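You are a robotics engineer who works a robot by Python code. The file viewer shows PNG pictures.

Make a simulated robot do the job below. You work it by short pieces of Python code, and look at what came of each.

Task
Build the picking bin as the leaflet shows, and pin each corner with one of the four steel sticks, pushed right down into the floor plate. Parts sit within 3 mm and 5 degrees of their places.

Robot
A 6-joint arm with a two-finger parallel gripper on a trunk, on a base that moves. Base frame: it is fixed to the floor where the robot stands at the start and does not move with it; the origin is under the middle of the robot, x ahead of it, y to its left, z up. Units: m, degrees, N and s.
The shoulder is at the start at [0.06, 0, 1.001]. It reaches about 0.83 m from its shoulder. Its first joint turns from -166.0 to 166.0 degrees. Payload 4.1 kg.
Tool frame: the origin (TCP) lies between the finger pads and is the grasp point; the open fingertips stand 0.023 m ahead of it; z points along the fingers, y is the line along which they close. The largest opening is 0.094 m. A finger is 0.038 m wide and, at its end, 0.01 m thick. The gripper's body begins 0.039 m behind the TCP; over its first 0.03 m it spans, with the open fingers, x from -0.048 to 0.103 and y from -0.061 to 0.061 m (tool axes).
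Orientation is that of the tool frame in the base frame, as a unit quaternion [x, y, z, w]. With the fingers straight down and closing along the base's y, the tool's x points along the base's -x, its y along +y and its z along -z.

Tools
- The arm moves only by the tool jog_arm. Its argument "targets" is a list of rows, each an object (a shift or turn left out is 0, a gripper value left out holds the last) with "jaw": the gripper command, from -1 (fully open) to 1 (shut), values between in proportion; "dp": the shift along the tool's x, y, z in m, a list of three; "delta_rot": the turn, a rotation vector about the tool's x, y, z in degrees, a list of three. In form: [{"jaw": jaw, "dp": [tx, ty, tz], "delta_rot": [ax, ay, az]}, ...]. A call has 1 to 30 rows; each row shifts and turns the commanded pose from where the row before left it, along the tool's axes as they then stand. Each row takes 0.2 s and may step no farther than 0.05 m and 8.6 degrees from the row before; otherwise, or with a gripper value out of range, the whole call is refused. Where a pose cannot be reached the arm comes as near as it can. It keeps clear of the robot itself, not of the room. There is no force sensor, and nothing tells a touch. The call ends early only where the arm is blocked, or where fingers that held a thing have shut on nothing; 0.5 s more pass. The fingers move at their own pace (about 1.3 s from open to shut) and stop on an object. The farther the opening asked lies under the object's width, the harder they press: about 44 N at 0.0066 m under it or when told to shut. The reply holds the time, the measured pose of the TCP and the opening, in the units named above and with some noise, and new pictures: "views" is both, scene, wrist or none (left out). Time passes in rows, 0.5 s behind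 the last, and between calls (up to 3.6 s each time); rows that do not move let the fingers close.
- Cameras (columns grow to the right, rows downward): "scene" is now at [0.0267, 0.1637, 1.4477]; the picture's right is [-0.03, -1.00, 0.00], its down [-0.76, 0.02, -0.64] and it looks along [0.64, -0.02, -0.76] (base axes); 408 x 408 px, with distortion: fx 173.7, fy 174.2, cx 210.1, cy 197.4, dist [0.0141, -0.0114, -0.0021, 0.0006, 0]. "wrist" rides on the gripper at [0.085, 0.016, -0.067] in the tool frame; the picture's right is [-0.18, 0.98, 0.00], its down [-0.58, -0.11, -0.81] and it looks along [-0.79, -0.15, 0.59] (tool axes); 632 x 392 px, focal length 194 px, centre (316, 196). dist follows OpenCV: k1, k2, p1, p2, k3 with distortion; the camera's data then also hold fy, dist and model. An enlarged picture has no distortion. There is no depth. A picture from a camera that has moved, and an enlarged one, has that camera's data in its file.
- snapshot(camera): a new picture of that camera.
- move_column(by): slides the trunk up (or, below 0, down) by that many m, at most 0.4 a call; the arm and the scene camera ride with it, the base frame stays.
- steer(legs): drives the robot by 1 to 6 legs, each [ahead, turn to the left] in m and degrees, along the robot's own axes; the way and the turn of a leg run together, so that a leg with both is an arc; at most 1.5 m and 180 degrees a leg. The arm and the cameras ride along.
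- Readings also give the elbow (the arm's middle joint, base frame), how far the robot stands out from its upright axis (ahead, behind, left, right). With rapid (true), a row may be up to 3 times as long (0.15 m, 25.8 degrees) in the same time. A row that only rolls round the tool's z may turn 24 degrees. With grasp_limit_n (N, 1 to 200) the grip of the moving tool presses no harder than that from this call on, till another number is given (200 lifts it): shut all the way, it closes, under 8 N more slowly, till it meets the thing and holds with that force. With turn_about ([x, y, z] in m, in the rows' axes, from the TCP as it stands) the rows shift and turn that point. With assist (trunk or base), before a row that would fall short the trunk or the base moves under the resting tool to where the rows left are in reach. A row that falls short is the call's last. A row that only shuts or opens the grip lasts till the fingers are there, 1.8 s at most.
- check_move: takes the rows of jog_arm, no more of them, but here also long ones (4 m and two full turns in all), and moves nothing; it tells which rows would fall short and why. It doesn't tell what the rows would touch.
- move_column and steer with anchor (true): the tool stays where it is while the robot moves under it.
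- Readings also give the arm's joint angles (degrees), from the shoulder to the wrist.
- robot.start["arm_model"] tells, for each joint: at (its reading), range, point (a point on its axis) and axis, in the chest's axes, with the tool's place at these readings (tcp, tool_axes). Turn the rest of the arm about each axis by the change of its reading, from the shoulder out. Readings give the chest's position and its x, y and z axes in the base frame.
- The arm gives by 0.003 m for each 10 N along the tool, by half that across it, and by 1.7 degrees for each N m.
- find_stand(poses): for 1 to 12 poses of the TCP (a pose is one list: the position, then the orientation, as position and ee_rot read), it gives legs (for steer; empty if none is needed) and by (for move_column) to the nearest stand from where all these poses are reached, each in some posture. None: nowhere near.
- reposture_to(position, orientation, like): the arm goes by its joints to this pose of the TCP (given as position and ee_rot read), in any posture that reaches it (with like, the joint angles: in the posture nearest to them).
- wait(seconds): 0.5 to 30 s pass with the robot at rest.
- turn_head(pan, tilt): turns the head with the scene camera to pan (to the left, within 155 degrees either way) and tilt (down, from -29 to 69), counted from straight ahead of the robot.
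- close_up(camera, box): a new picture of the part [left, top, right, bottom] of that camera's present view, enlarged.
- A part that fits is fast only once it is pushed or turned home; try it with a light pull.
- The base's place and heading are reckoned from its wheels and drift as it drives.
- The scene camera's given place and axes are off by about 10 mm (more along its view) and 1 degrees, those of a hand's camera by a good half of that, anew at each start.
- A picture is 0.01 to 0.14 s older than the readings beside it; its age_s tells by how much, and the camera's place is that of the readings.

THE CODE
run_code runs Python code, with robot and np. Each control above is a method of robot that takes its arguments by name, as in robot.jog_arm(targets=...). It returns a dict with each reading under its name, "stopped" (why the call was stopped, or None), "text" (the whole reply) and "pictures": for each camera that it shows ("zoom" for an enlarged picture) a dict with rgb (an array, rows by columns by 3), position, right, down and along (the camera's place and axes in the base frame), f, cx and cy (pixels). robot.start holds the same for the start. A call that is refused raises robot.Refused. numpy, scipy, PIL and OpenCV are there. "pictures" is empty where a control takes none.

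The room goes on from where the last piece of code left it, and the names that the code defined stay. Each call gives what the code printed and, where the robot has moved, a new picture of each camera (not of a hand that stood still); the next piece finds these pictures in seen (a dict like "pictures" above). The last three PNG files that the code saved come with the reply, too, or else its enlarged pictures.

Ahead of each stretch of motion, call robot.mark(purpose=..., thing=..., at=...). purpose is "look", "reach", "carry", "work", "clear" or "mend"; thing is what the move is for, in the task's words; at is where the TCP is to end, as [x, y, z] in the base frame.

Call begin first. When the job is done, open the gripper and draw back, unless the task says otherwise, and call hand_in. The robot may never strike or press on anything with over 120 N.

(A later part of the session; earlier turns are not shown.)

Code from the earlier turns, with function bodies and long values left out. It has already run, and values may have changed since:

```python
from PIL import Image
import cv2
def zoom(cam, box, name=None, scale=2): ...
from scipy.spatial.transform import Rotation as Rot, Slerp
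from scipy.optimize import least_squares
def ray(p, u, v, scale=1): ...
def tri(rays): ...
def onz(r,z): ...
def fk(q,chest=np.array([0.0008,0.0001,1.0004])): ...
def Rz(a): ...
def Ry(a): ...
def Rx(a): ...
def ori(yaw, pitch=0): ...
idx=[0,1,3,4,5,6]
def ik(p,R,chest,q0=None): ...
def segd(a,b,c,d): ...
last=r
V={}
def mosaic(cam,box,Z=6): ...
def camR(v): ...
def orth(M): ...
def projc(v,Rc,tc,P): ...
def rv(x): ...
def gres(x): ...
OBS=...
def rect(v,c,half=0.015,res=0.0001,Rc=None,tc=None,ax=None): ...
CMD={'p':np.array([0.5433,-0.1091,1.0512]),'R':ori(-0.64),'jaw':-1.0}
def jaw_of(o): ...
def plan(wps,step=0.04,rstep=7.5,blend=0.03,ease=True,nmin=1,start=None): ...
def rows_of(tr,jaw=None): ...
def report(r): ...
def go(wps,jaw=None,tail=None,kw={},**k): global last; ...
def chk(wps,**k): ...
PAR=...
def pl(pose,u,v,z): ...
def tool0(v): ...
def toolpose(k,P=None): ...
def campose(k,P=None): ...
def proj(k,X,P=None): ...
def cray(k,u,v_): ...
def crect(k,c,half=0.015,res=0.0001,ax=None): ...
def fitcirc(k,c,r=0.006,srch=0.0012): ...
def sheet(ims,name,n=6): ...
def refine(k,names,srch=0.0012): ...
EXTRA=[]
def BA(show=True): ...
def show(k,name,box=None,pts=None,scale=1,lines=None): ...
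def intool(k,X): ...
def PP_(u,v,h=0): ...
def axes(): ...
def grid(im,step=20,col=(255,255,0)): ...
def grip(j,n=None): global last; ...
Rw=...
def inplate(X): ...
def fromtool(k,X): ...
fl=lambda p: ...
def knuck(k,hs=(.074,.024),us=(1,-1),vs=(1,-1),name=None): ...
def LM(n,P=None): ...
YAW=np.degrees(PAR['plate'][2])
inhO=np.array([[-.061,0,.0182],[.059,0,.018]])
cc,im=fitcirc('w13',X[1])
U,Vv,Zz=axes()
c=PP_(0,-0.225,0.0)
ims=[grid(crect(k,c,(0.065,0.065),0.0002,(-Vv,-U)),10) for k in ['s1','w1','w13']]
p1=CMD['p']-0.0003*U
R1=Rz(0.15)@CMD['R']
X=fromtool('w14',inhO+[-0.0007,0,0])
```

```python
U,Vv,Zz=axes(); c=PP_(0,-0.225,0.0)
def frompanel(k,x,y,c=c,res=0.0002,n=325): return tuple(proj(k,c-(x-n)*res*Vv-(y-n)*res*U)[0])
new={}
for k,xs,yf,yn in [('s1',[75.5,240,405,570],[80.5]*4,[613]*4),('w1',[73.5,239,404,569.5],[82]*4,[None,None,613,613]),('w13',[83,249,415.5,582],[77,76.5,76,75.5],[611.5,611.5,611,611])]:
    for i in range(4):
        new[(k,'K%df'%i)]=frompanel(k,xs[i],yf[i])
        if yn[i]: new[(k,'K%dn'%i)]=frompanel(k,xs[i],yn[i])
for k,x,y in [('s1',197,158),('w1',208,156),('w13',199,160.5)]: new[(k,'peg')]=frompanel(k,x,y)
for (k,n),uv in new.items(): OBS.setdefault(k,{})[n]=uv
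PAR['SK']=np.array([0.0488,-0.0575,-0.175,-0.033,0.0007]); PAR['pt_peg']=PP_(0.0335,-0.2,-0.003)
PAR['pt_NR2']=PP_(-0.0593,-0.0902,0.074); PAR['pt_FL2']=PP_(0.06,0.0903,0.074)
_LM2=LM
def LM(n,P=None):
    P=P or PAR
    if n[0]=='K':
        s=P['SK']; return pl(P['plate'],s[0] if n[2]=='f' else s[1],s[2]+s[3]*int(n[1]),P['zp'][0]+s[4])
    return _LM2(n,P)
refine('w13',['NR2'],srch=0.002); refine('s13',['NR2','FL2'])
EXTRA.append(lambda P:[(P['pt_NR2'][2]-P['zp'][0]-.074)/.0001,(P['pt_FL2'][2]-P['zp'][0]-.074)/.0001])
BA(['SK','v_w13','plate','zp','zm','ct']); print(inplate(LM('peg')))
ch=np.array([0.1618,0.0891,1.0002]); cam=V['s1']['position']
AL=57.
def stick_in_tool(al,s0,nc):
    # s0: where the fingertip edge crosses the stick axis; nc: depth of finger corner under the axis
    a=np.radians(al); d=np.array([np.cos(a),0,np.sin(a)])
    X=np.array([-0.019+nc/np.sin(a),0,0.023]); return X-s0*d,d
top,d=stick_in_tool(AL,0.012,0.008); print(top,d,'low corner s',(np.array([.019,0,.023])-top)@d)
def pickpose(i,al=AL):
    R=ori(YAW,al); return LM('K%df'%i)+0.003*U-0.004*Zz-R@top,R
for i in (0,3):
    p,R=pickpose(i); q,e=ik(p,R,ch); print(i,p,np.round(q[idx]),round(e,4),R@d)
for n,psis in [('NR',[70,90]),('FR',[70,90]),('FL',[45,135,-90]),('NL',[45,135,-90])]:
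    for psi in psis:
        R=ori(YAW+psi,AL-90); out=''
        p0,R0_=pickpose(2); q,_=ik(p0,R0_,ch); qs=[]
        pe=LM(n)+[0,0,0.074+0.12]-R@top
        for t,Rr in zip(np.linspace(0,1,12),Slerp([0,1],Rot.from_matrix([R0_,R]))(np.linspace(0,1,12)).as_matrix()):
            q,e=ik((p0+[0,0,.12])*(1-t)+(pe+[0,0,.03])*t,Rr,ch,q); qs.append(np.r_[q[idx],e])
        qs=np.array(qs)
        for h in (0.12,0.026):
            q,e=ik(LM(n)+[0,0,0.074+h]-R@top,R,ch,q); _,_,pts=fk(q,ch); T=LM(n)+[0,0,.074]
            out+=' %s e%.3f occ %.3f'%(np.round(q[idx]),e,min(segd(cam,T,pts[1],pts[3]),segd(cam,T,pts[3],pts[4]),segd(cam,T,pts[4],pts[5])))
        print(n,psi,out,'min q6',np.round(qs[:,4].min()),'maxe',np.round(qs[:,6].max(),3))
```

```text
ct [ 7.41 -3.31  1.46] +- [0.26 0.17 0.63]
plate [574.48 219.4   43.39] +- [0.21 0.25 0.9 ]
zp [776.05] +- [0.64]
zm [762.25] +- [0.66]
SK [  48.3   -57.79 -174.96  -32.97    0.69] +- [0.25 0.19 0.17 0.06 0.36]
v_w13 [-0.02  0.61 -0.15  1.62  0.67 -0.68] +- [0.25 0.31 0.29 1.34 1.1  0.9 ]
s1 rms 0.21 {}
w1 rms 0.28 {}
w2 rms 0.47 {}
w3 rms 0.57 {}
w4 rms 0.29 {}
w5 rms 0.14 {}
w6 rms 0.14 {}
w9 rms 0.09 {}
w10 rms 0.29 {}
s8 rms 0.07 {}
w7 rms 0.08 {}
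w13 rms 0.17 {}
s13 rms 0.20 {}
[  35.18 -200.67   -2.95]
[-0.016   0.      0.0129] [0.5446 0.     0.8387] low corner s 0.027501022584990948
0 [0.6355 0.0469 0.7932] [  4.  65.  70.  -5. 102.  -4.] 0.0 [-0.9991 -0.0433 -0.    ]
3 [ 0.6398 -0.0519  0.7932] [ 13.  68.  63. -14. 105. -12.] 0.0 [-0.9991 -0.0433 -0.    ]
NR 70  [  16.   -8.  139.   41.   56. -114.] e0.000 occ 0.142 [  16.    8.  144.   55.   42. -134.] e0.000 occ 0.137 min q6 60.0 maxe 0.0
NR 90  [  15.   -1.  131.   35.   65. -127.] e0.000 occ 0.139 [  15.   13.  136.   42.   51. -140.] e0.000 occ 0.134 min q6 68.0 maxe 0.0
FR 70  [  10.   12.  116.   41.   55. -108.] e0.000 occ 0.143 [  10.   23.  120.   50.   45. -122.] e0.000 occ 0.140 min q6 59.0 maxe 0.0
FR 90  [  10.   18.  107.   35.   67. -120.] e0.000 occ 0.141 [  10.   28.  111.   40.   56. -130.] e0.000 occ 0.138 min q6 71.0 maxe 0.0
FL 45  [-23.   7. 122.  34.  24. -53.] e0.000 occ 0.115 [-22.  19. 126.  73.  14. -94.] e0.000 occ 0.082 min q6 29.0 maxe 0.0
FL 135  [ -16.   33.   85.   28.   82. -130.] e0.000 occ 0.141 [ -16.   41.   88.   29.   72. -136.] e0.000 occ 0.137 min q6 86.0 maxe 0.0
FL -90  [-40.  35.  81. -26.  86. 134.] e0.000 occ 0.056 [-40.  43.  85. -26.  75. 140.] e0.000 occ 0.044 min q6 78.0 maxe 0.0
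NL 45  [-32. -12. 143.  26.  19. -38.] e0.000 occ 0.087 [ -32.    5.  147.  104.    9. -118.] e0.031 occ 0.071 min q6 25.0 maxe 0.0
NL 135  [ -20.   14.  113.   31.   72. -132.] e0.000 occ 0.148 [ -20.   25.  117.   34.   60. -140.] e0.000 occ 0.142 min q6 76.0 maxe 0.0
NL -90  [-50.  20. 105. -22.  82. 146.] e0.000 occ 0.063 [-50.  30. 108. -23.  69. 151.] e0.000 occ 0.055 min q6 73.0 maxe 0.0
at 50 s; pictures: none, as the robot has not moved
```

```python
def boxpts(a,b,n=7):
    g=np.stack(np.meshgrid(*[np.linspace(a[i],b[i],n) for i in range(3)]),-1).reshape(-1,3); return g
def handpts(op,stick=None):
    P={'fing':np.r_[boxpts([-.019,op/2,-.039],[.019,op/2+.012,.023]),boxpts([-.019,-op/2-.012,-.039],[.019,-op/2,.023])],
       'body':boxpts([-.048,-.055,-.12],[.03,.055,-.039],9),'cam':boxpts([.072,-.005,-.09],[.11,.033,-.045]),'wrist':boxpts([-.045,-.045,-.22],[.045,.045,-.12])}
    if stick is not None: P['stick']=stick[0]+np.linspace(0,.112,30)[:,None]*stick[1]
    return P
OBST={'mat':([-.3,-.5,-.1],[.3,.5,-.0138]),'near':([-.064,-.09,0],[-.056,.09,.074]),'far':([.056,-.09,0],[.064,.09,.074]),'left':([-.06,.084,0],[.06,.096,.074]),'right':([-.06,-.096,0],[.06,-.084,.074]),
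      'plate':([-.09,-.125,-.02],[.09,.125,0]),'board':([.25,-.3,-.02],[.262,.3,.04]),'hold':([.18,-.17,-.02],[.2,.17,-.002])}
for n,(a,b) in {'FR':(1,-1),'FL':(1,1),'NR':(-1,-1),'NL':(-1,1)}.items(): OBST['k'+n]=([.06*a-.01,.09*b-.01,0],[.06*a+.01,.09*b+.01,.074])
def clear(tr,op,stick=None):
    U,Vv,Zz=axes(); B=np.c_[U,Vv,Zz]; best={}
    for h,P in handpts(op,stick).items():
        for j,(p,R,s) in enumerate(tr):
            X=(P@R.T+p-PP_(0,0,0))@B
            for o,(a,b) in OBST.items():
                dd=np.linalg.norm(np.maximum(0,np.maximum(np.array(a)-X,X-np.array(b))),axis=1).min()
                if dd<best.get(h,(9,))[0]: best[h]=(round(float(dd),4),o,round(float(s),2))
    return best
U,Vv,Zz=axes(); YAW=np.degrees(PAR['plate'][2])
top,d=stick_in_tool(AL,0.0115,0.0075)
pk,Rk=pickpose(0); p0=CMD['p'].copy()
wp=[(p0+[0,0,0.065],CMD['R']),(pk+0.012*U+[0,0,0.085],ori(YAW,40)),(pk+0.008*U+[0,0,0.025],Rk),(pk,Rk)]
tr=plan(wp,step=0.03,blend=0.022); print(len(tr),clear(tr[3:],0.038),clear(tr[3:-3],0.038)); chk(wp,step=0.03,blend=0.022)
robot.mark(purpose='clear', thing='second orange wall', at=fl(p0+[0,0,0.05]))
grip(jaw_of(0.0225))
robot.mark(purpose='reach', thing='first steel stick', at=fl(pk))
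go(wp,step=0.03,blend=0.022)
V['w15']=mosaic('wrist',[105,0,530,260]); V['s15']=mosaic('scene',[170,185,292,262])
show('w15','a1.png',pts=[LM('K%d%s'%(i,e)) for i in range(4) for e in 'fn']+[LM('peg')],scale=0.6); show('s15','a2.png',scale=1.5)
knuck('s15',hs=(.074,))
```

```text
13 {'fing': (0.003, 'mat', 4.0), 'body': (0.0124, 'mat', 4.0), 'cam': (0.0507, 'kFR', 4.0), 'wrist': (0.0438, 'board', 4.0)} {'fing': (0.0152, 'kFR', 1.57), 'body': (0.0341, 'kFR', 2.64), 'cam': (0.0856, 'kFR', 2.64), 'wrist': (0.0922, 'board', 2.64)}
13 every row is in reach
t 50.7 pos [0.5776 0.1287 0.8429] err mm [ 0.1 -1.   0.1] deg [ 0.11 -0.1   0.12] open 0.0226 q [ -7.   20.1 126.5   0.2  33.3   3.5] chest [0.1618 0.0891 1.0002] stopped None
t 53.7 pos [0.6352 0.0465 0.7919] err mm [-0.4 -0.4 -1.8] deg [-0.01 -0.03  0.13] open 0.0226 q [  3.1  64.7  70.1  -5.4 102.   -4.5] chest [0.1619 0.089  1.0002] stopped None
s15 [60.05 90.53 74.  ]
s15 [ 60.57 -89.4   74.  ]
s15 [-59.75  89.73  74.  ]
s15 [-59.14 -90.22  74.  ]
at 54 s; pictures: scene, wrist, a1.png, a2.png
```

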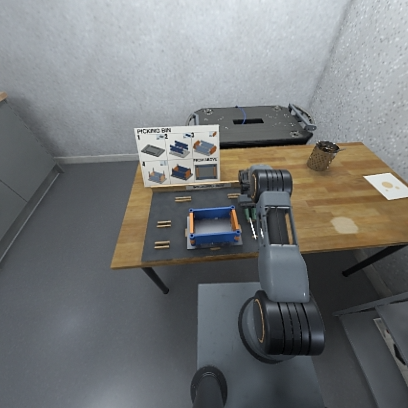

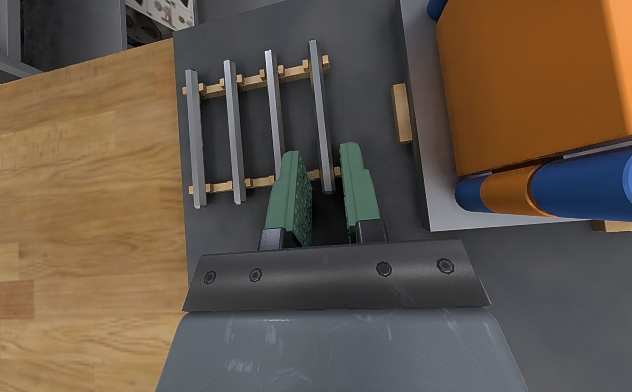

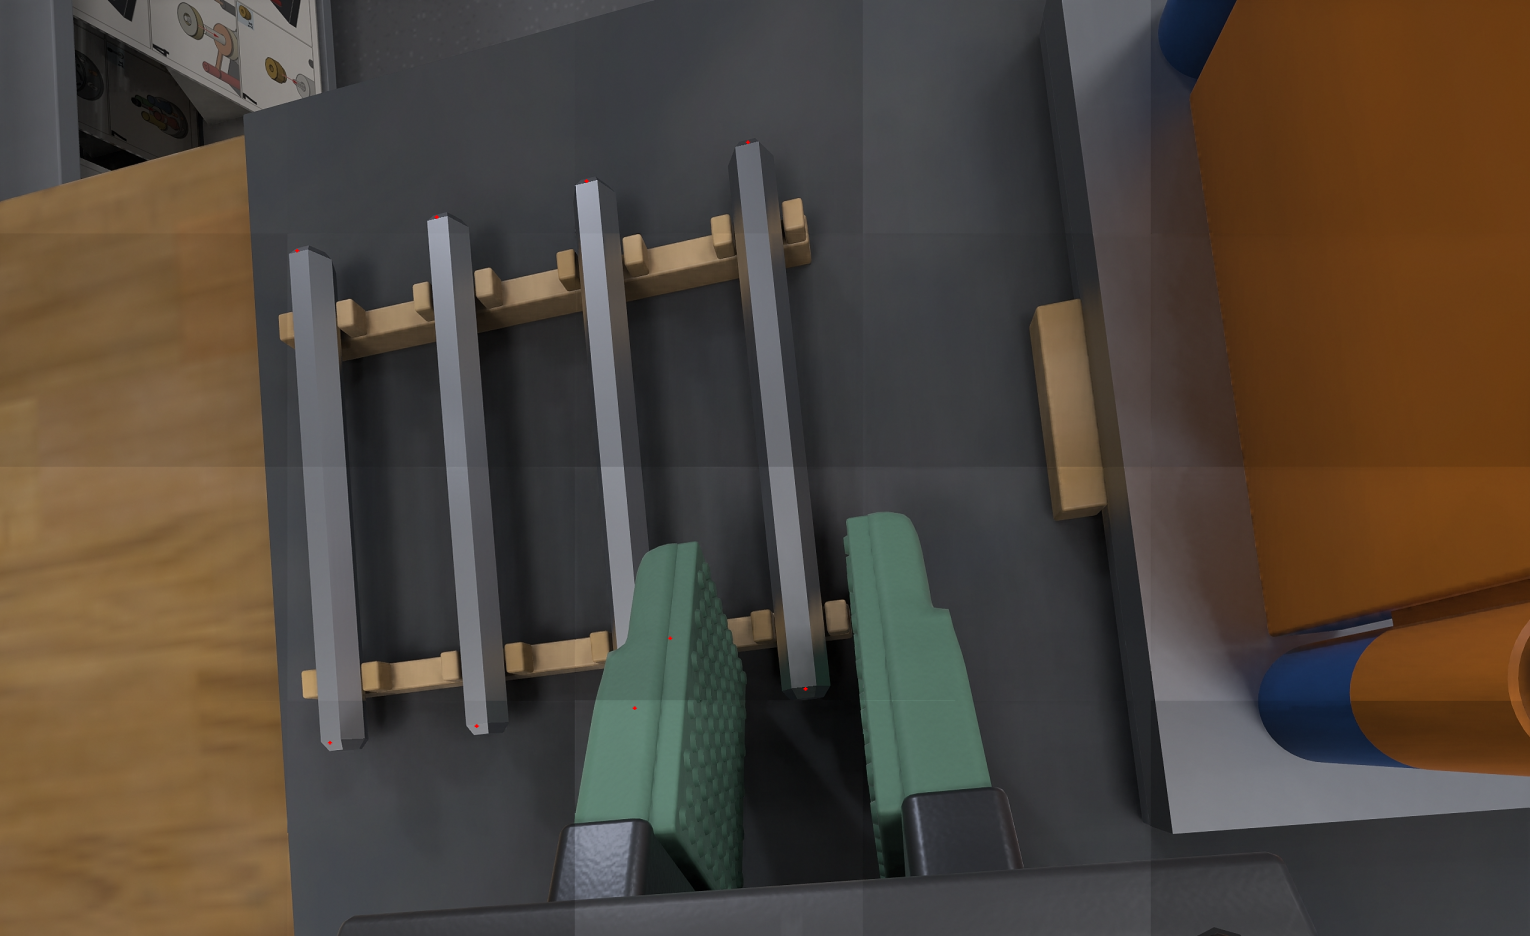

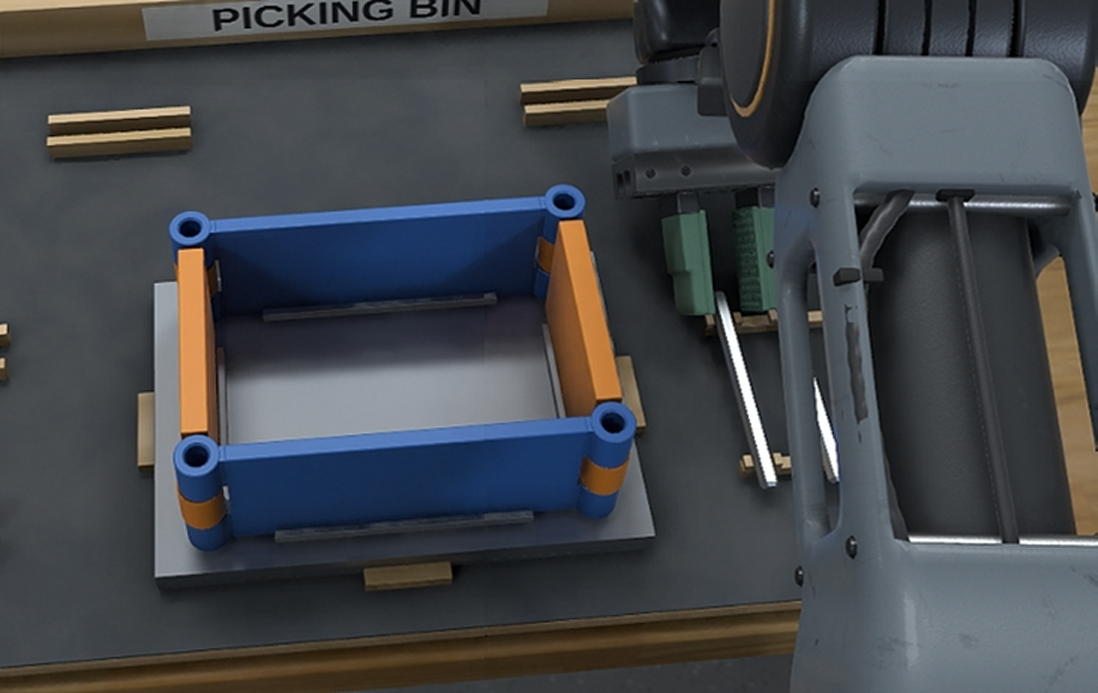

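```python
U,Vv,Zz=axes()
names=['K0f','K0n','K1n','K2f','K2n','K3f','K3n']
ims=[grid(crect('w15',LM(n),0.0075,0.00005,(-Vv,-U))) for n in names]+[grid(crect('w15',LM('cFR'),0.0075,0.00005,(-Vv,-U)))]
sheet(ims,'c1.png',4)
print(intool('w15',[LM('K0f')-0.004*Zz,LM('K0n')-0.004*Zz])*1e3, (top+0.003*d)*1e3,(top+0.109*d)*1e3)
print(inplate(fromtool('w15',[[-.019,0,.023],[.019,0,.023]])))
```

```text
[[-13.6633   1.1794  14.4095]
 [ 44.1066   1.2699 103.3932]] [-14.6867   0.      15.8713] [ 43.045    0.     104.7704]
[[  44.01 -176.15  -12.47]
 [  23.31 -176.14   19.41]]
at 54 s; pictures: c1.png
```

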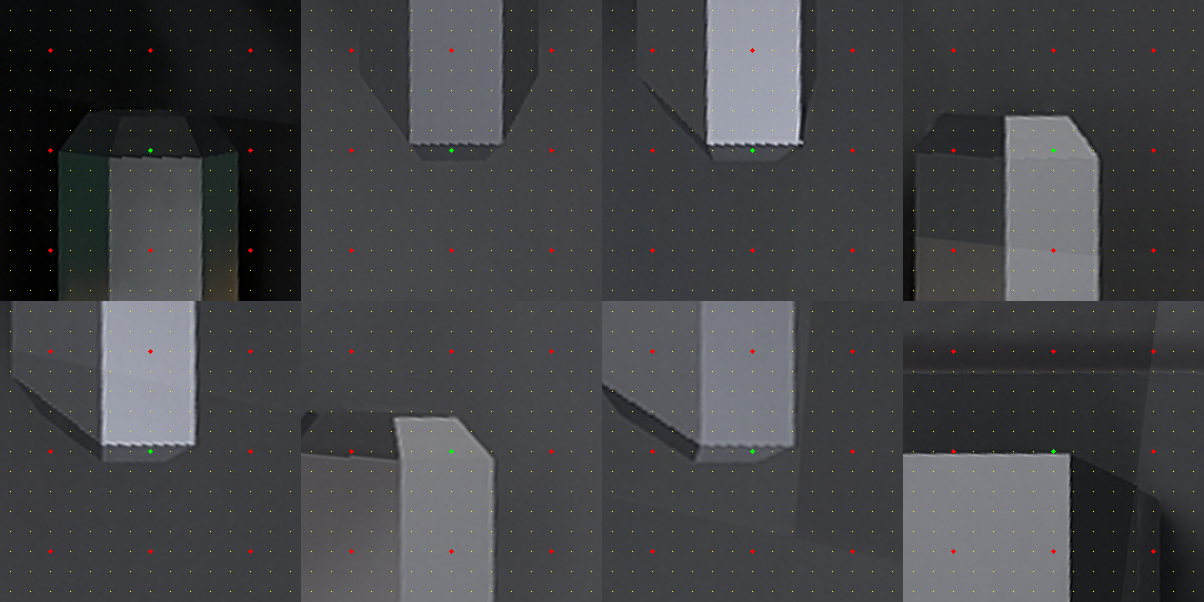

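```python
OBS['w15']={}
for n,(x,y) in {'K0f':(155.5,157.5),'K0n':(456.5-301,143.5),'K1n':(754-602,144),'K2f':(1053-903,158),'K2n':(149,444.5-301),'K3f':(447.5-301,460-301),'K3n':(747.5-602,446-301),'cFR':(1070-903,454.5-301)}.items():
    OBS['w15'][n]=frompanel('w15',x,y,LM(n),0.00005,150.5)
BA(['SK','v_w15','plate','zp','zm','ct','cr'])
U,Vv,Zz=axes()
SH=intool('w15',[LM('K0f')-0.004*Zz+0.002*U,LM('K0n')-0.004*Zz-0.002*U]); print(SH*1e3); print(inplate(fromtool('w15',[[-.019,0,.023],[.019,0,.023]])))
def stickview(k,SH):
    p,R=toolpose(k); a,b=fromtool(k,SH); dd=(b-a)/np.linalg.norm(b-a); n=np.cross(R[:,1],dd); n*=np.sign(n@R[:,0])
    return grid(crect(k,(a+b)/2+0.004*n,(0.065,0.012),0.0001,(dd,R[:,1])),10)
grip(1,200)
V['w16']=mosaic('wrist',[260,0,365,260])
if 0.004<last['opening']<0.011:
    robot.mark(purpose='carry', thing='first steel stick', at=fl(LM('FR')+[0,0,0.1]))
    go([(CMD['p']+[0,0,0.02],CMD['R'])],step=0.01)
    V['w17']=mosaic('wrist',[260,0,365,260])
    sheet([stickview(k,SH) for k in ['w15','w16','w17']],'c1.png',1)
```

```text
ct [ 7.62 -3.24  1.48] +- [0.23 0.16 0.42]
cr [ 3.79 -8.95  8.31] +- [0.5  0.73 0.91]
plate [574.41 219.21  43.22] +- [0.19 0.21 0.83]
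zp [775.95] +- [0.44]
zm [762.13] +- [0.47]
SK [  48.04  -57.93 -174.9   -32.97    0.9 ] +- [0.15 0.15 0.14 0.04 0.28]
v_w15 [0.12 0.22 0.58 0.15 0.11 0.57] +- [0.32 0.23 0.31 1.22 1.17 0.83]
s1 rms 0.21 {}
w1 rms 0.34 {'mFR': (-1.5, 0.8)}
w2 rms 0.45 {}
w3 rms 0.56 {}
w4 rms 0.29 {}
w5 rms 0.14 {}
w6 rms 0.15 {}
w9 rms 0.09 {}
w10 rms 0.29 {}
s8 rms 0.08 {}
w7 rms 0.08 {}
w13 rms 0.22 {}
s13 rms 0.21 {}
w15 rms 0.28 {}
[[-14.8741   0.8337  13.4113]
 [ 45.0014   1.0087 105.6591]]
[[  44.25 -175.75  -11.78]
 [  23.56 -175.76   20.09]]
t 54.7 pos [0.6354 0.0473 0.7939] err mm [-0.2  0.4  0.2] deg [-0.01 -0.03  0.13] open 0.0076 q [  3.1  64.6  70.1  -5.4 102.1  -4.5] chest [0.1618 0.0891 1.0002] stopped None
t 55.7 pos [0.6353 0.0454 0.8142] err mm [-0.3 -1.5  0.5] deg [-0.12  0.03  0.19] open 0.0076 q [  3.   62.   71.4  -5.4 103.3  -4.6] chest [0.1619 0.089  1.0002] stopped None
at 56 s; pictures: scene, wrist, c1.png
```

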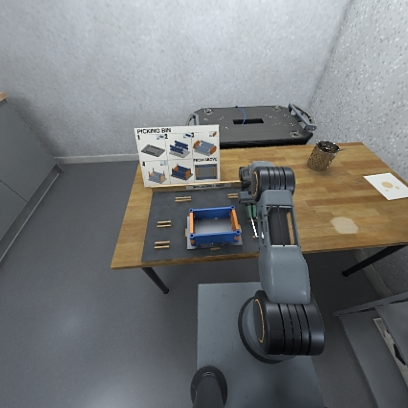

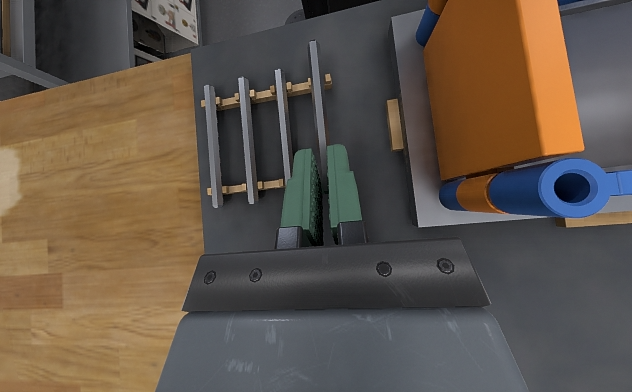

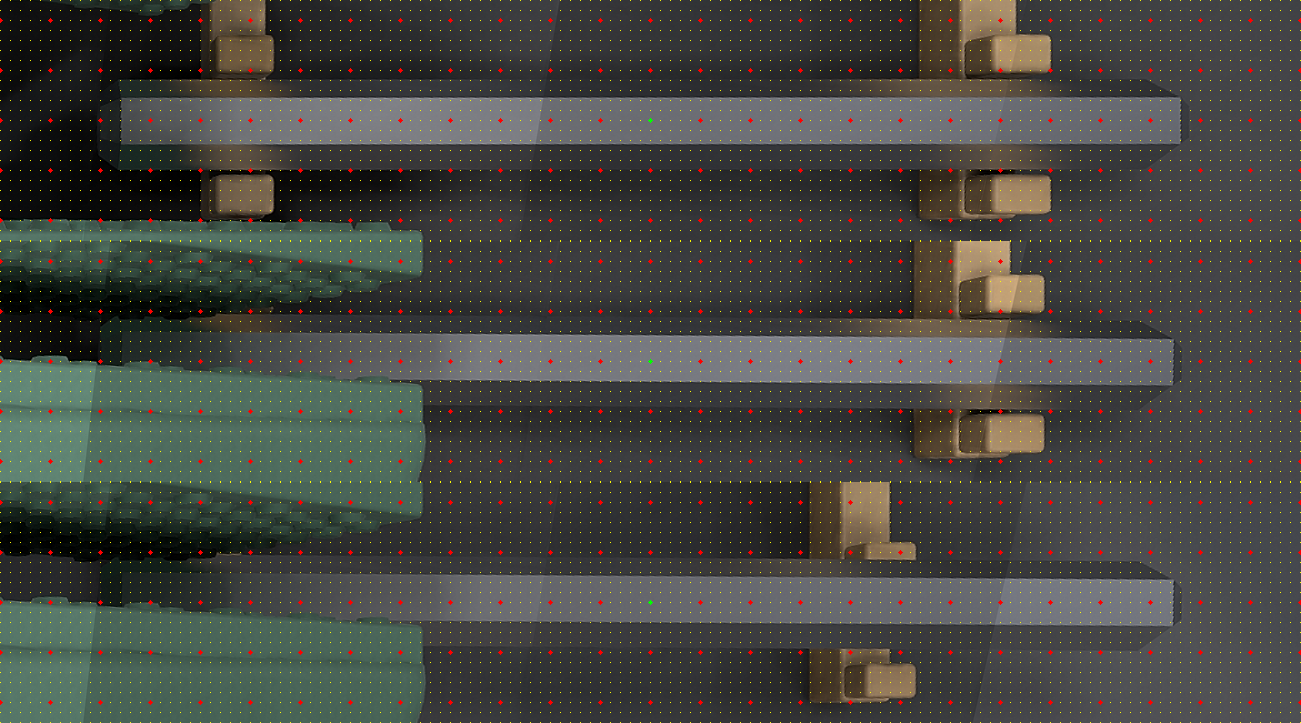

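```python
nT=np.array([np.sin(np.radians(AL)),0,-np.cos(np.radians(AL))])
SH=SH-0.0008*nT; SH[0,1]=0.0002
def insR(psi,SH):
    R=ori(YAW+psi,AL-90); dd=R@(SH[1]-SH[0]); dd/=np.linalg.norm(dd)
    return rv(np.cross(dd,[0,0,-1.]))@R
def sl(Ra,Rb,t): return Slerp([0,1],Rot.from_matrix([Ra,Rb]))(t).as_matrix()
Ri=insR(90,SH); hole=PP_(0.0602,-0.0897,0.074); ph=hole+0.007*Zz-Ri@SH[1]
p0=CMD['p'].copy(); Rk=CMD['R']
wp=[(p0+[0,-0.005,0.09],sl(Rk,Ri,0.3)),(ph+0.035*Zz-0.04*Vv,sl(Rk,Ri,0.92)),(ph+0.02*Zz,Ri),(ph,Ri)]
kw=dict(step=0.03,rstep=7.5,blend=0.03)
tr=plan(wp,**kw); print(len(tr),clear(tr[:-2],0.008,(SH[0],(SH[1]-SH[0])/.11))); chk(wp,**kw)
print(np.array([inplate(p+R@SH[1]) for p,R,s in tr]).round())
```

```text
19 {'fing': (0.0296, 'mat', 0.08), 'body': (0.0222, 'kFR', 0.08), 'cam': (0.0722, 'kFR', 0.08), 'wrist': (0.0692, 'board', 0.08), 'stick': (0.0276, 'kFR', 2.83)}
19 every row is in reach
[[ -59. -177.   21.]
 [ -57. -182.   29.]
 [ -54. -189.   38.]
 [ -49. -195.   48.]
 [ -44. -199.   57.]
 [ -38. -201.   64.]
 [ -30. -200.   66.]
 [ -22. -197.   69.]
 [ -13. -194.   72.]
 [  -3. -188.   75.]
 [   6. -182.   80.]
 [  16. -175.   85.]
 [  25. -167.   91.]
 [  35. -158.   99.]
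 [  44. -148.  107.]
 [  52. -130.  111.]
 [  58. -100.  104.]
 [  60.  -90.   90.]
 [  60.  -90.   81.]]
at 56 s; pictures: scene, wrist
```

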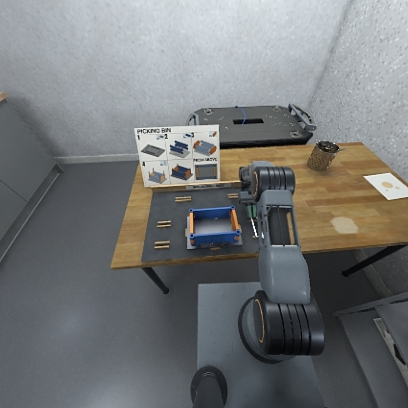

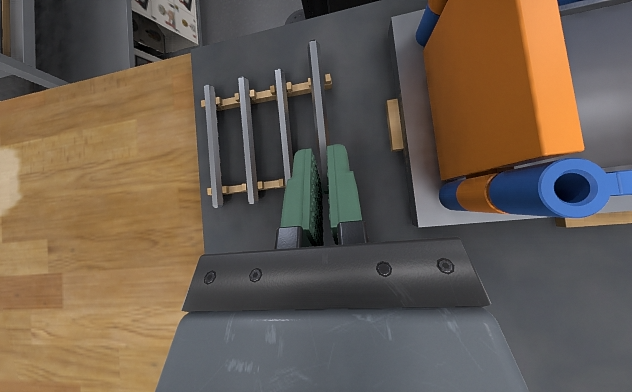

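```python
go(wp,**kw)
V['w18']=mosaic('wrist',[105,0,632,260]); V['s18']=mosaic('scene',[175,170,262,262])
KN={'FL':(60.05,90.53),'FR':(60.57,-89.4),'NL':(-59.75,89.73),'NR':(-59.14,-90.22)}
kn=lambda n,h=0.074:PP_(KN[n][0]/1e3,KN[n][1]/1e3,h)
X=fromtool('w18',SH); print(inplate(X))
show('w18','a1.png',box=[800,0,2400,1500],pts=[kn(n) for n in KN]+list(X),scale=0.6); show('s18','a2.png',scale=2,pts=list(X))
sheet([stickview(k,SH) for k in ['w17','w18']],'c1.png',1)
```

```text
t 59.9 pos [0.6386 0.1109 0.9704] err mm [-0.9 -0.7  0.3] deg [-0.13  0.09 -0.22] open 0.0076 q [   9.3   18.2  107.6   35.5   66.5 -120.5] chest [0.1618 0.089  1.0002] stopped None
[[ 60.2  -90.57 191.06]
 [ 59.89 -90.77  81.08]]
at 60 s; pictures: scene, wrist, a1.png, a2.png, c1.png
```

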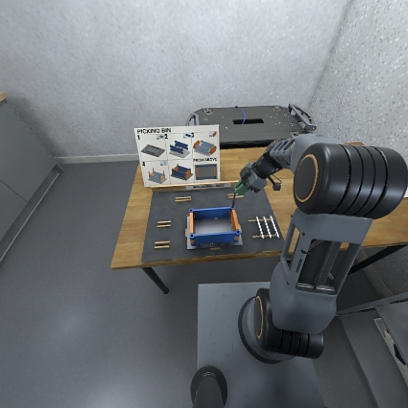

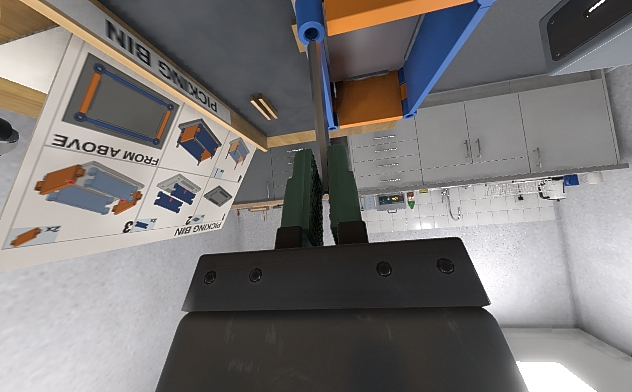

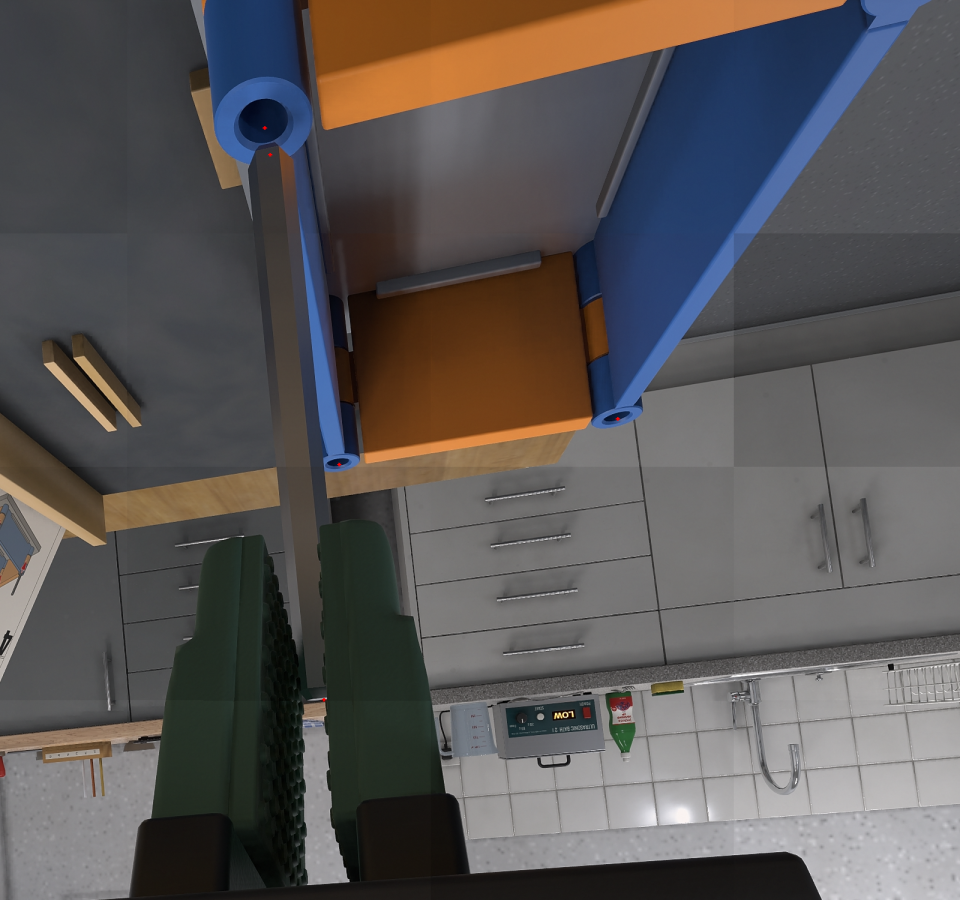

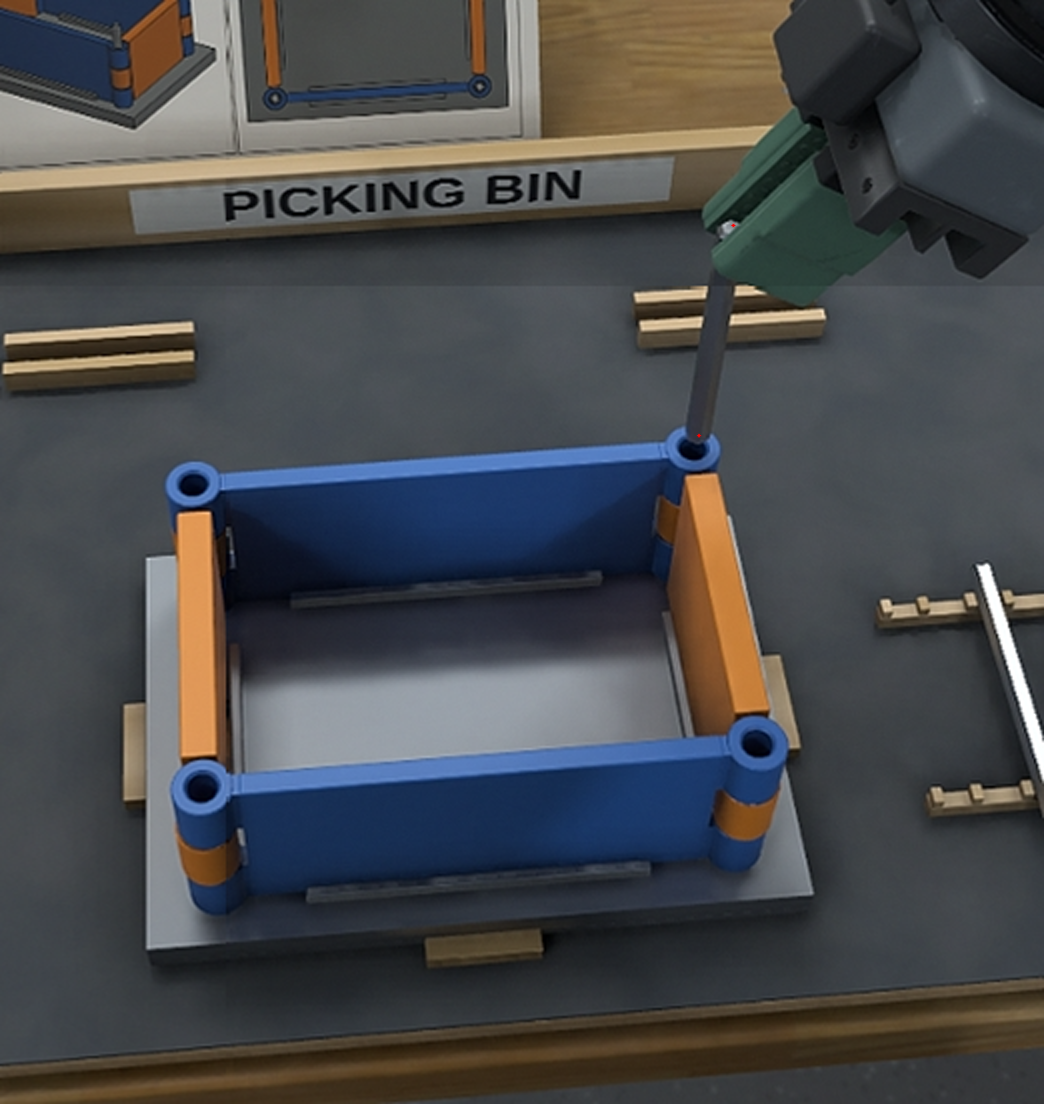

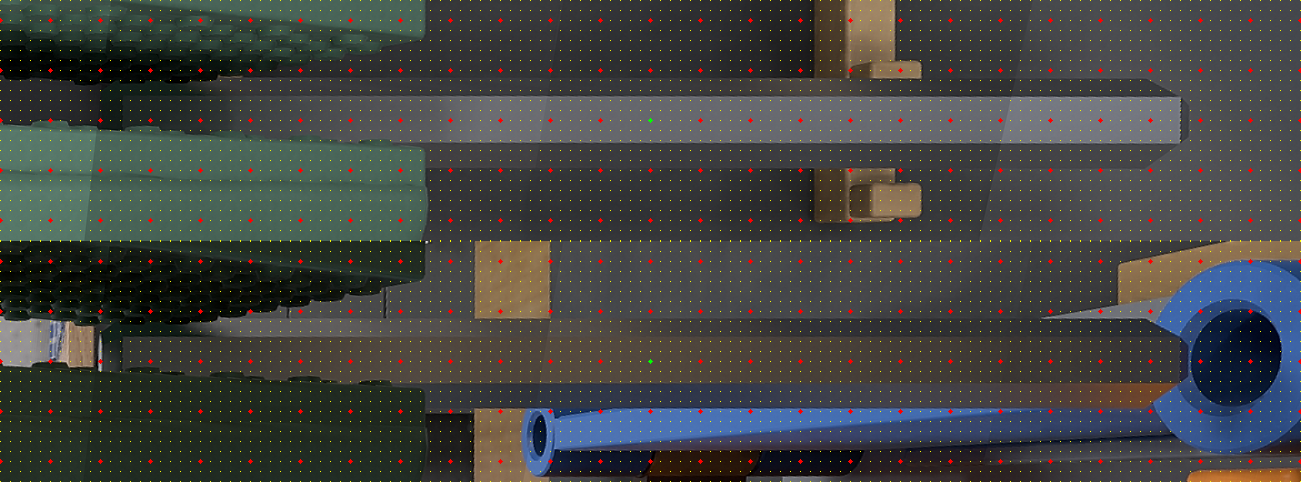

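```python
def localize(k,names,srch=0.002):
    ob=[]; ims=[]; PAR.pop('v_'+k,None)
    for n in names:
        cc,im=fitcirc(k,kn(n),srch=srch); ob.append(proj(k,cc)[0]); ims.append(cv2.resize(im[30:270,30:270],(160,160)))
    X=np.array([kn(n) for n in names])
    def f(x):
        P=dict(PAR); P['v_'+k]=x
        return np.r_[((proj(k,X,P)-ob)/1.2).ravel(),x/np.r_[[.0004]*3,[np.radians(.1)]*3]]
    s=least_squares(f,np.zeros(6),x_scale=1e-3); p,R=tool0(V[k]); V[k]['T0']=(p+s.x[:3],rv(s.x[3:])@R)
    print('loc',k,np.round(s.x*1e3,2),np.round(s.fun[:-6],1)); return ims
def sideview(k,n,h0=0.13,half=(0.015,0.075),res=0.0002):
    return grid(crect(k,LM(n)+[0,0,h0],half,res,(-Vv,-Zz)),int(round(0.002/res)))
ims=localize('w18',['FR','FL','NL']); X=fromtool('w18',SH); print(inplate(X))
im=crect('s18',LM('FR')+[0,0,0.13],(0.015,0.075),0.0002,(-Vv,-Zz))
Image.fromarray(np.rot90(grid(cv2.resize(im,None,fx=2,fy=2,interpolation=cv2.INTER_CUBIC),10))).save('c1.png')
```

```text
loc w18 [-0.13  0.12  0.15  0.45  0.33  0.54] [ 0.   0.1  0.3  0.  -0.   0. ]
[[ 60.07 -90.45 191.22]
 [ 59.73 -90.6   81.24]]
at 60 s; pictures: c1.png
```

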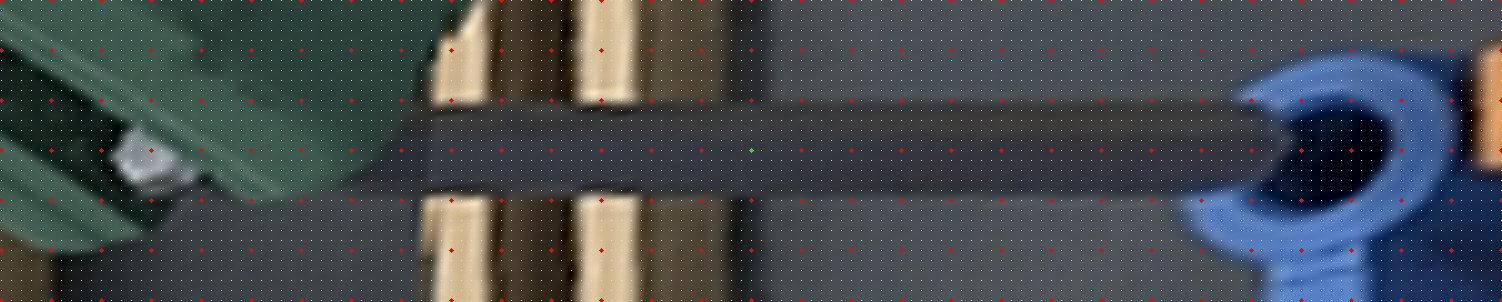

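```python
robot.mark(purpose='work', thing='first steel stick', at=fl(CMD['p']-0.093*Zz))
p1=CMD['p']+0.0004*U+0.0003*Vv
go([(p1-0.004*Zz,CMD['R']),(p1-0.084*Zz,CMD['R'])],step=0.008)
cnt=[18]
def look(n,names=None,sv=True):
    cnt[0]+=1; w,s='w%d'%cnt[0],'s%d'%cnt[0]
    V[w]=mosaic('wrist',[105,0,632,260]); V[s]=mosaic('scene',[175,170,262,262])
    if names: localize(w,names)
    X=fromtool(w,SH); print(w,'stick top, tip',inplate(X))
    im=crect(s,LM(n)+[0,0,0.13],(0.02,0.075),0.0002,(-Vv,-Zz))
    a=np.rot90(grid(cv2.resize(im,None,fx=2,fy=2,interpolation=cv2.INTER_CUBIC),10)); b=stickview(w,SH)
    b=np.pad(b,((0,0),(0,a.shape[1]-b.shape[1]),(0,0)))
    Image.fromarray(np.vstack([a,b])).save('c1.png')
    return w,s
w,s=look('FR')
```

```text
t 62.9 pos [0.6397 0.1129 0.8864] err mm [-0.2  0.9  0.3] deg [-0.13  0.09 -0.22] open 0.0076 q [   9.2   27.2  111.    39.6   56.5 -128.9] chest [0.1619 0.089  1.0002] stopped None
w19 stick top, tip [[ 61.04 -88.71 107.04]
 [ 60.72 -88.93  -2.94]]
at 63 s; pictures: scene, wrist, c1.png
```

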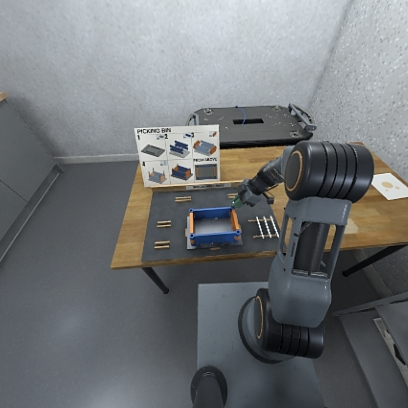

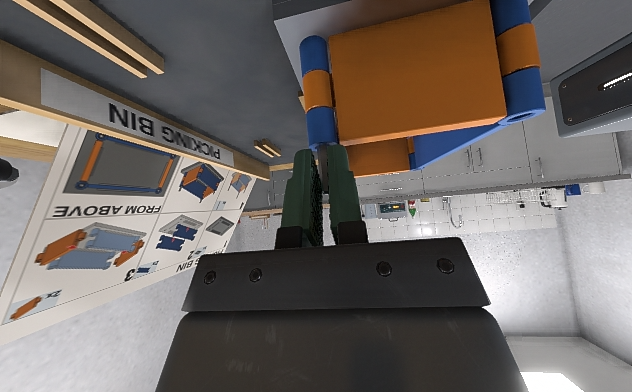

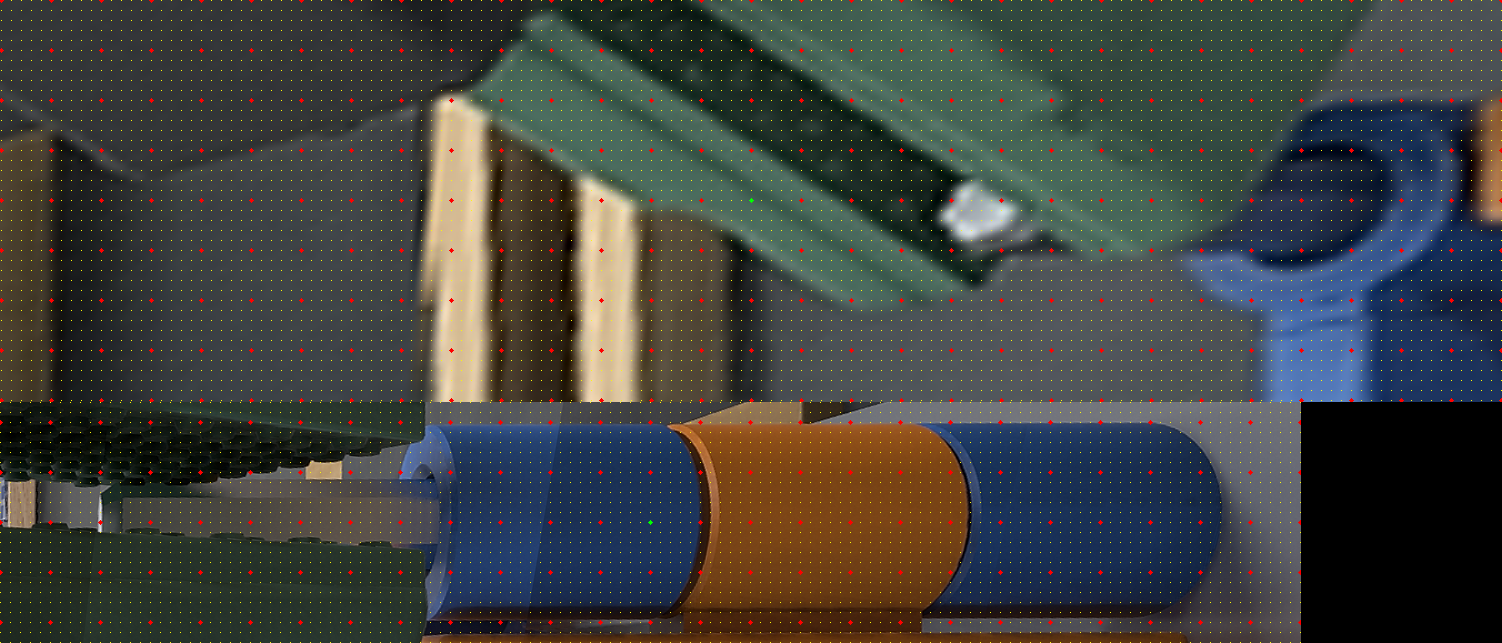

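```python
go([(CMD['p']-0.0004*U-0.0003*Vv-0.012*Zz,CMD['R'])],step=0.003)
w,s=look('FR')
```

```text
t 64.3 pos [0.6385 0.111  0.8782] err mm [-1.  -0.6  4.1] deg [ 0.21  0.07 -0.14] open 0.0076 q [   9.5   28.3  111.    40.4   56.  -130.3] chest [0.1616 0.0892 1.0001] stopped None
w20 stick top, tip [[ 60.06 -90.1   99.45]
 [ 59.87 -89.52 -10.53]]
at 64 s; pictures: scene, wrist, c1.png
```

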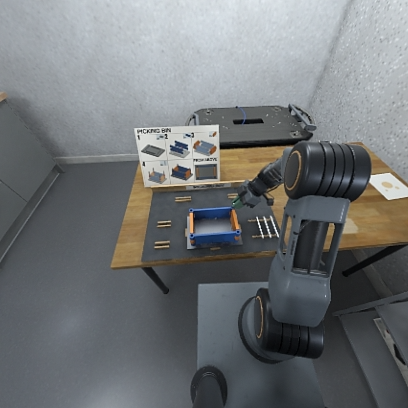

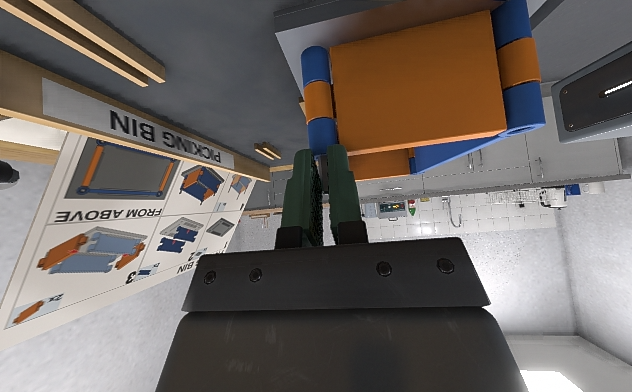

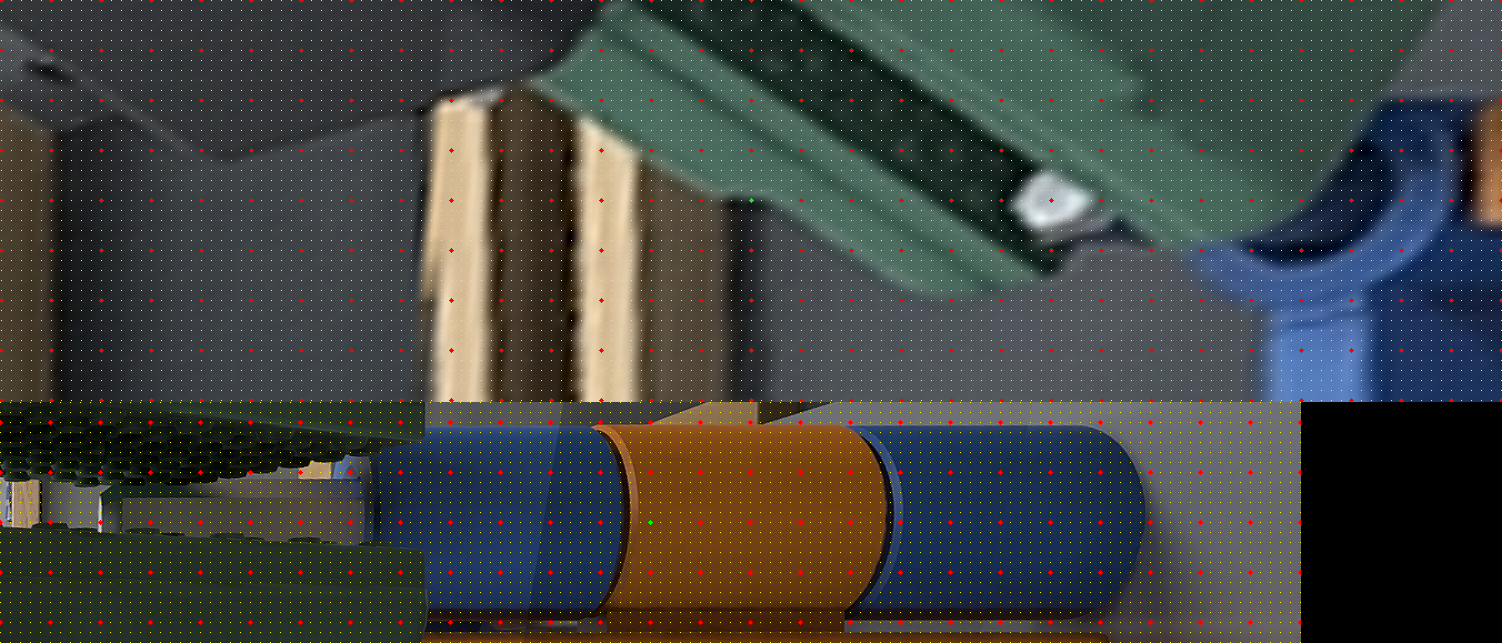

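```python
ims=[]
th=np.linspace(0,2*np.pi,40)
for k,n in [('w1','FR'),('w4','FR'),('w5','FR'),('w2','FR')]:
    im=crect(k,LM(n),0.008,0.00004); im=(255*np.clip(im/90.,0,1)**0.7).astype(np.uint8); Rc,tc=campose(k)
    for dep,col in [(0.0012,(255,255,255)),(0.010,(255,0,0)),(0.012,(0,255,0)),(0.014,(0,128,255))]:
        for t in th:
            X=LM(n)+[0.0049*np.cos(t),0.0049*np.sin(t),-dep]; Y=onz((tc,X-tc),LM(n)[2])-LM(n)
            cv2.circle(im,(int(round(200-Y[1]/0.00004)),int(round(200-Y[0]/0.00004))),1,col,-1)
    ims.append(im)
sheet(ims,'c2.png',4)
```

```text
at 64 s; pictures: c2.png
```

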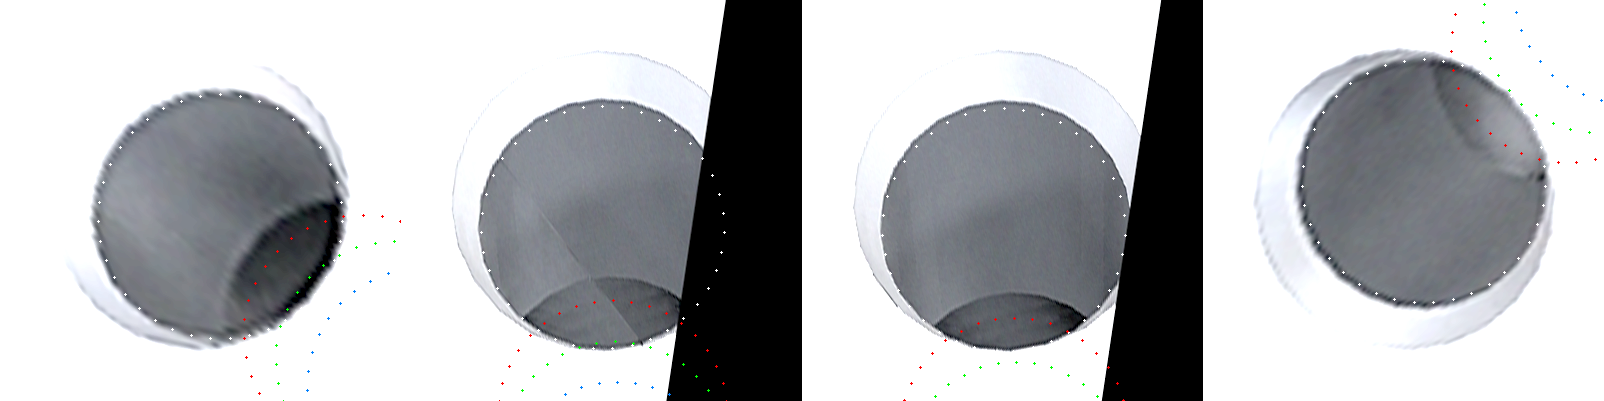

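View /workdir/runs/start0/c2.png

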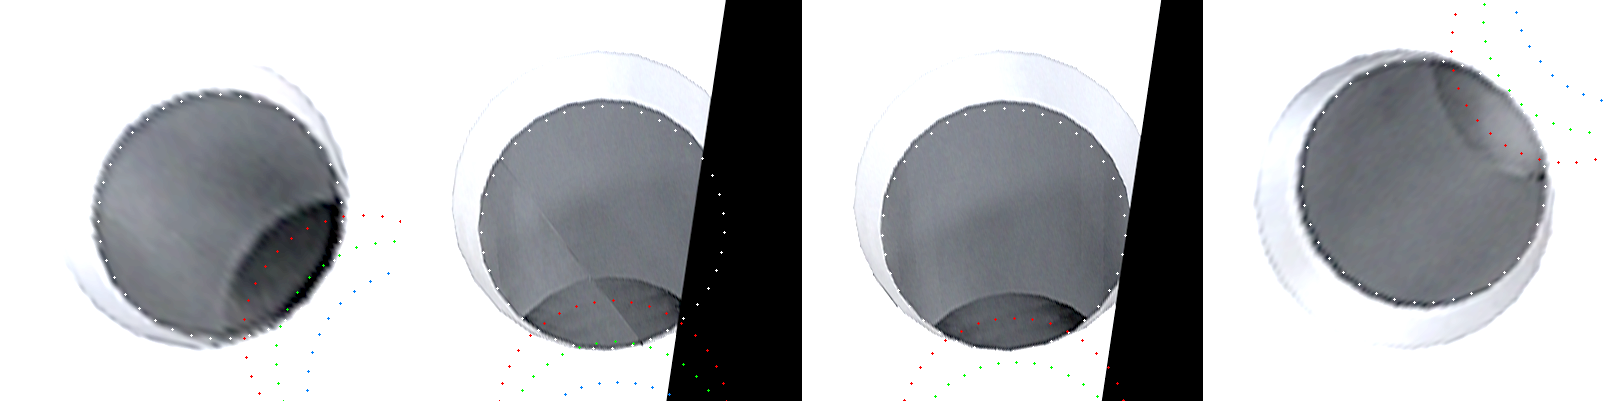

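```python
go([(CMD['p']+0.0012*Vv-0.005*Zz,CMD['R'])],step=0.003)
w,s=look('FR')
```

```text
t 65.0 pos [0.6389 0.1121 0.878 ] err mm [-0.5 -0.7  8.9] deg [ 0.72 -0.07 -0.18] open 0.0076 q [   9.5   28.7  110.9   41.    56.  -130.8] chest [0.1611 0.0892 1.0001] stopped None
w21 stick top, tip [[ 60.04 -89.08  98.63]
 [ 59.99 -87.44 -11.34]]
at 65 s; pictures: scene, wrist, c1.png
```

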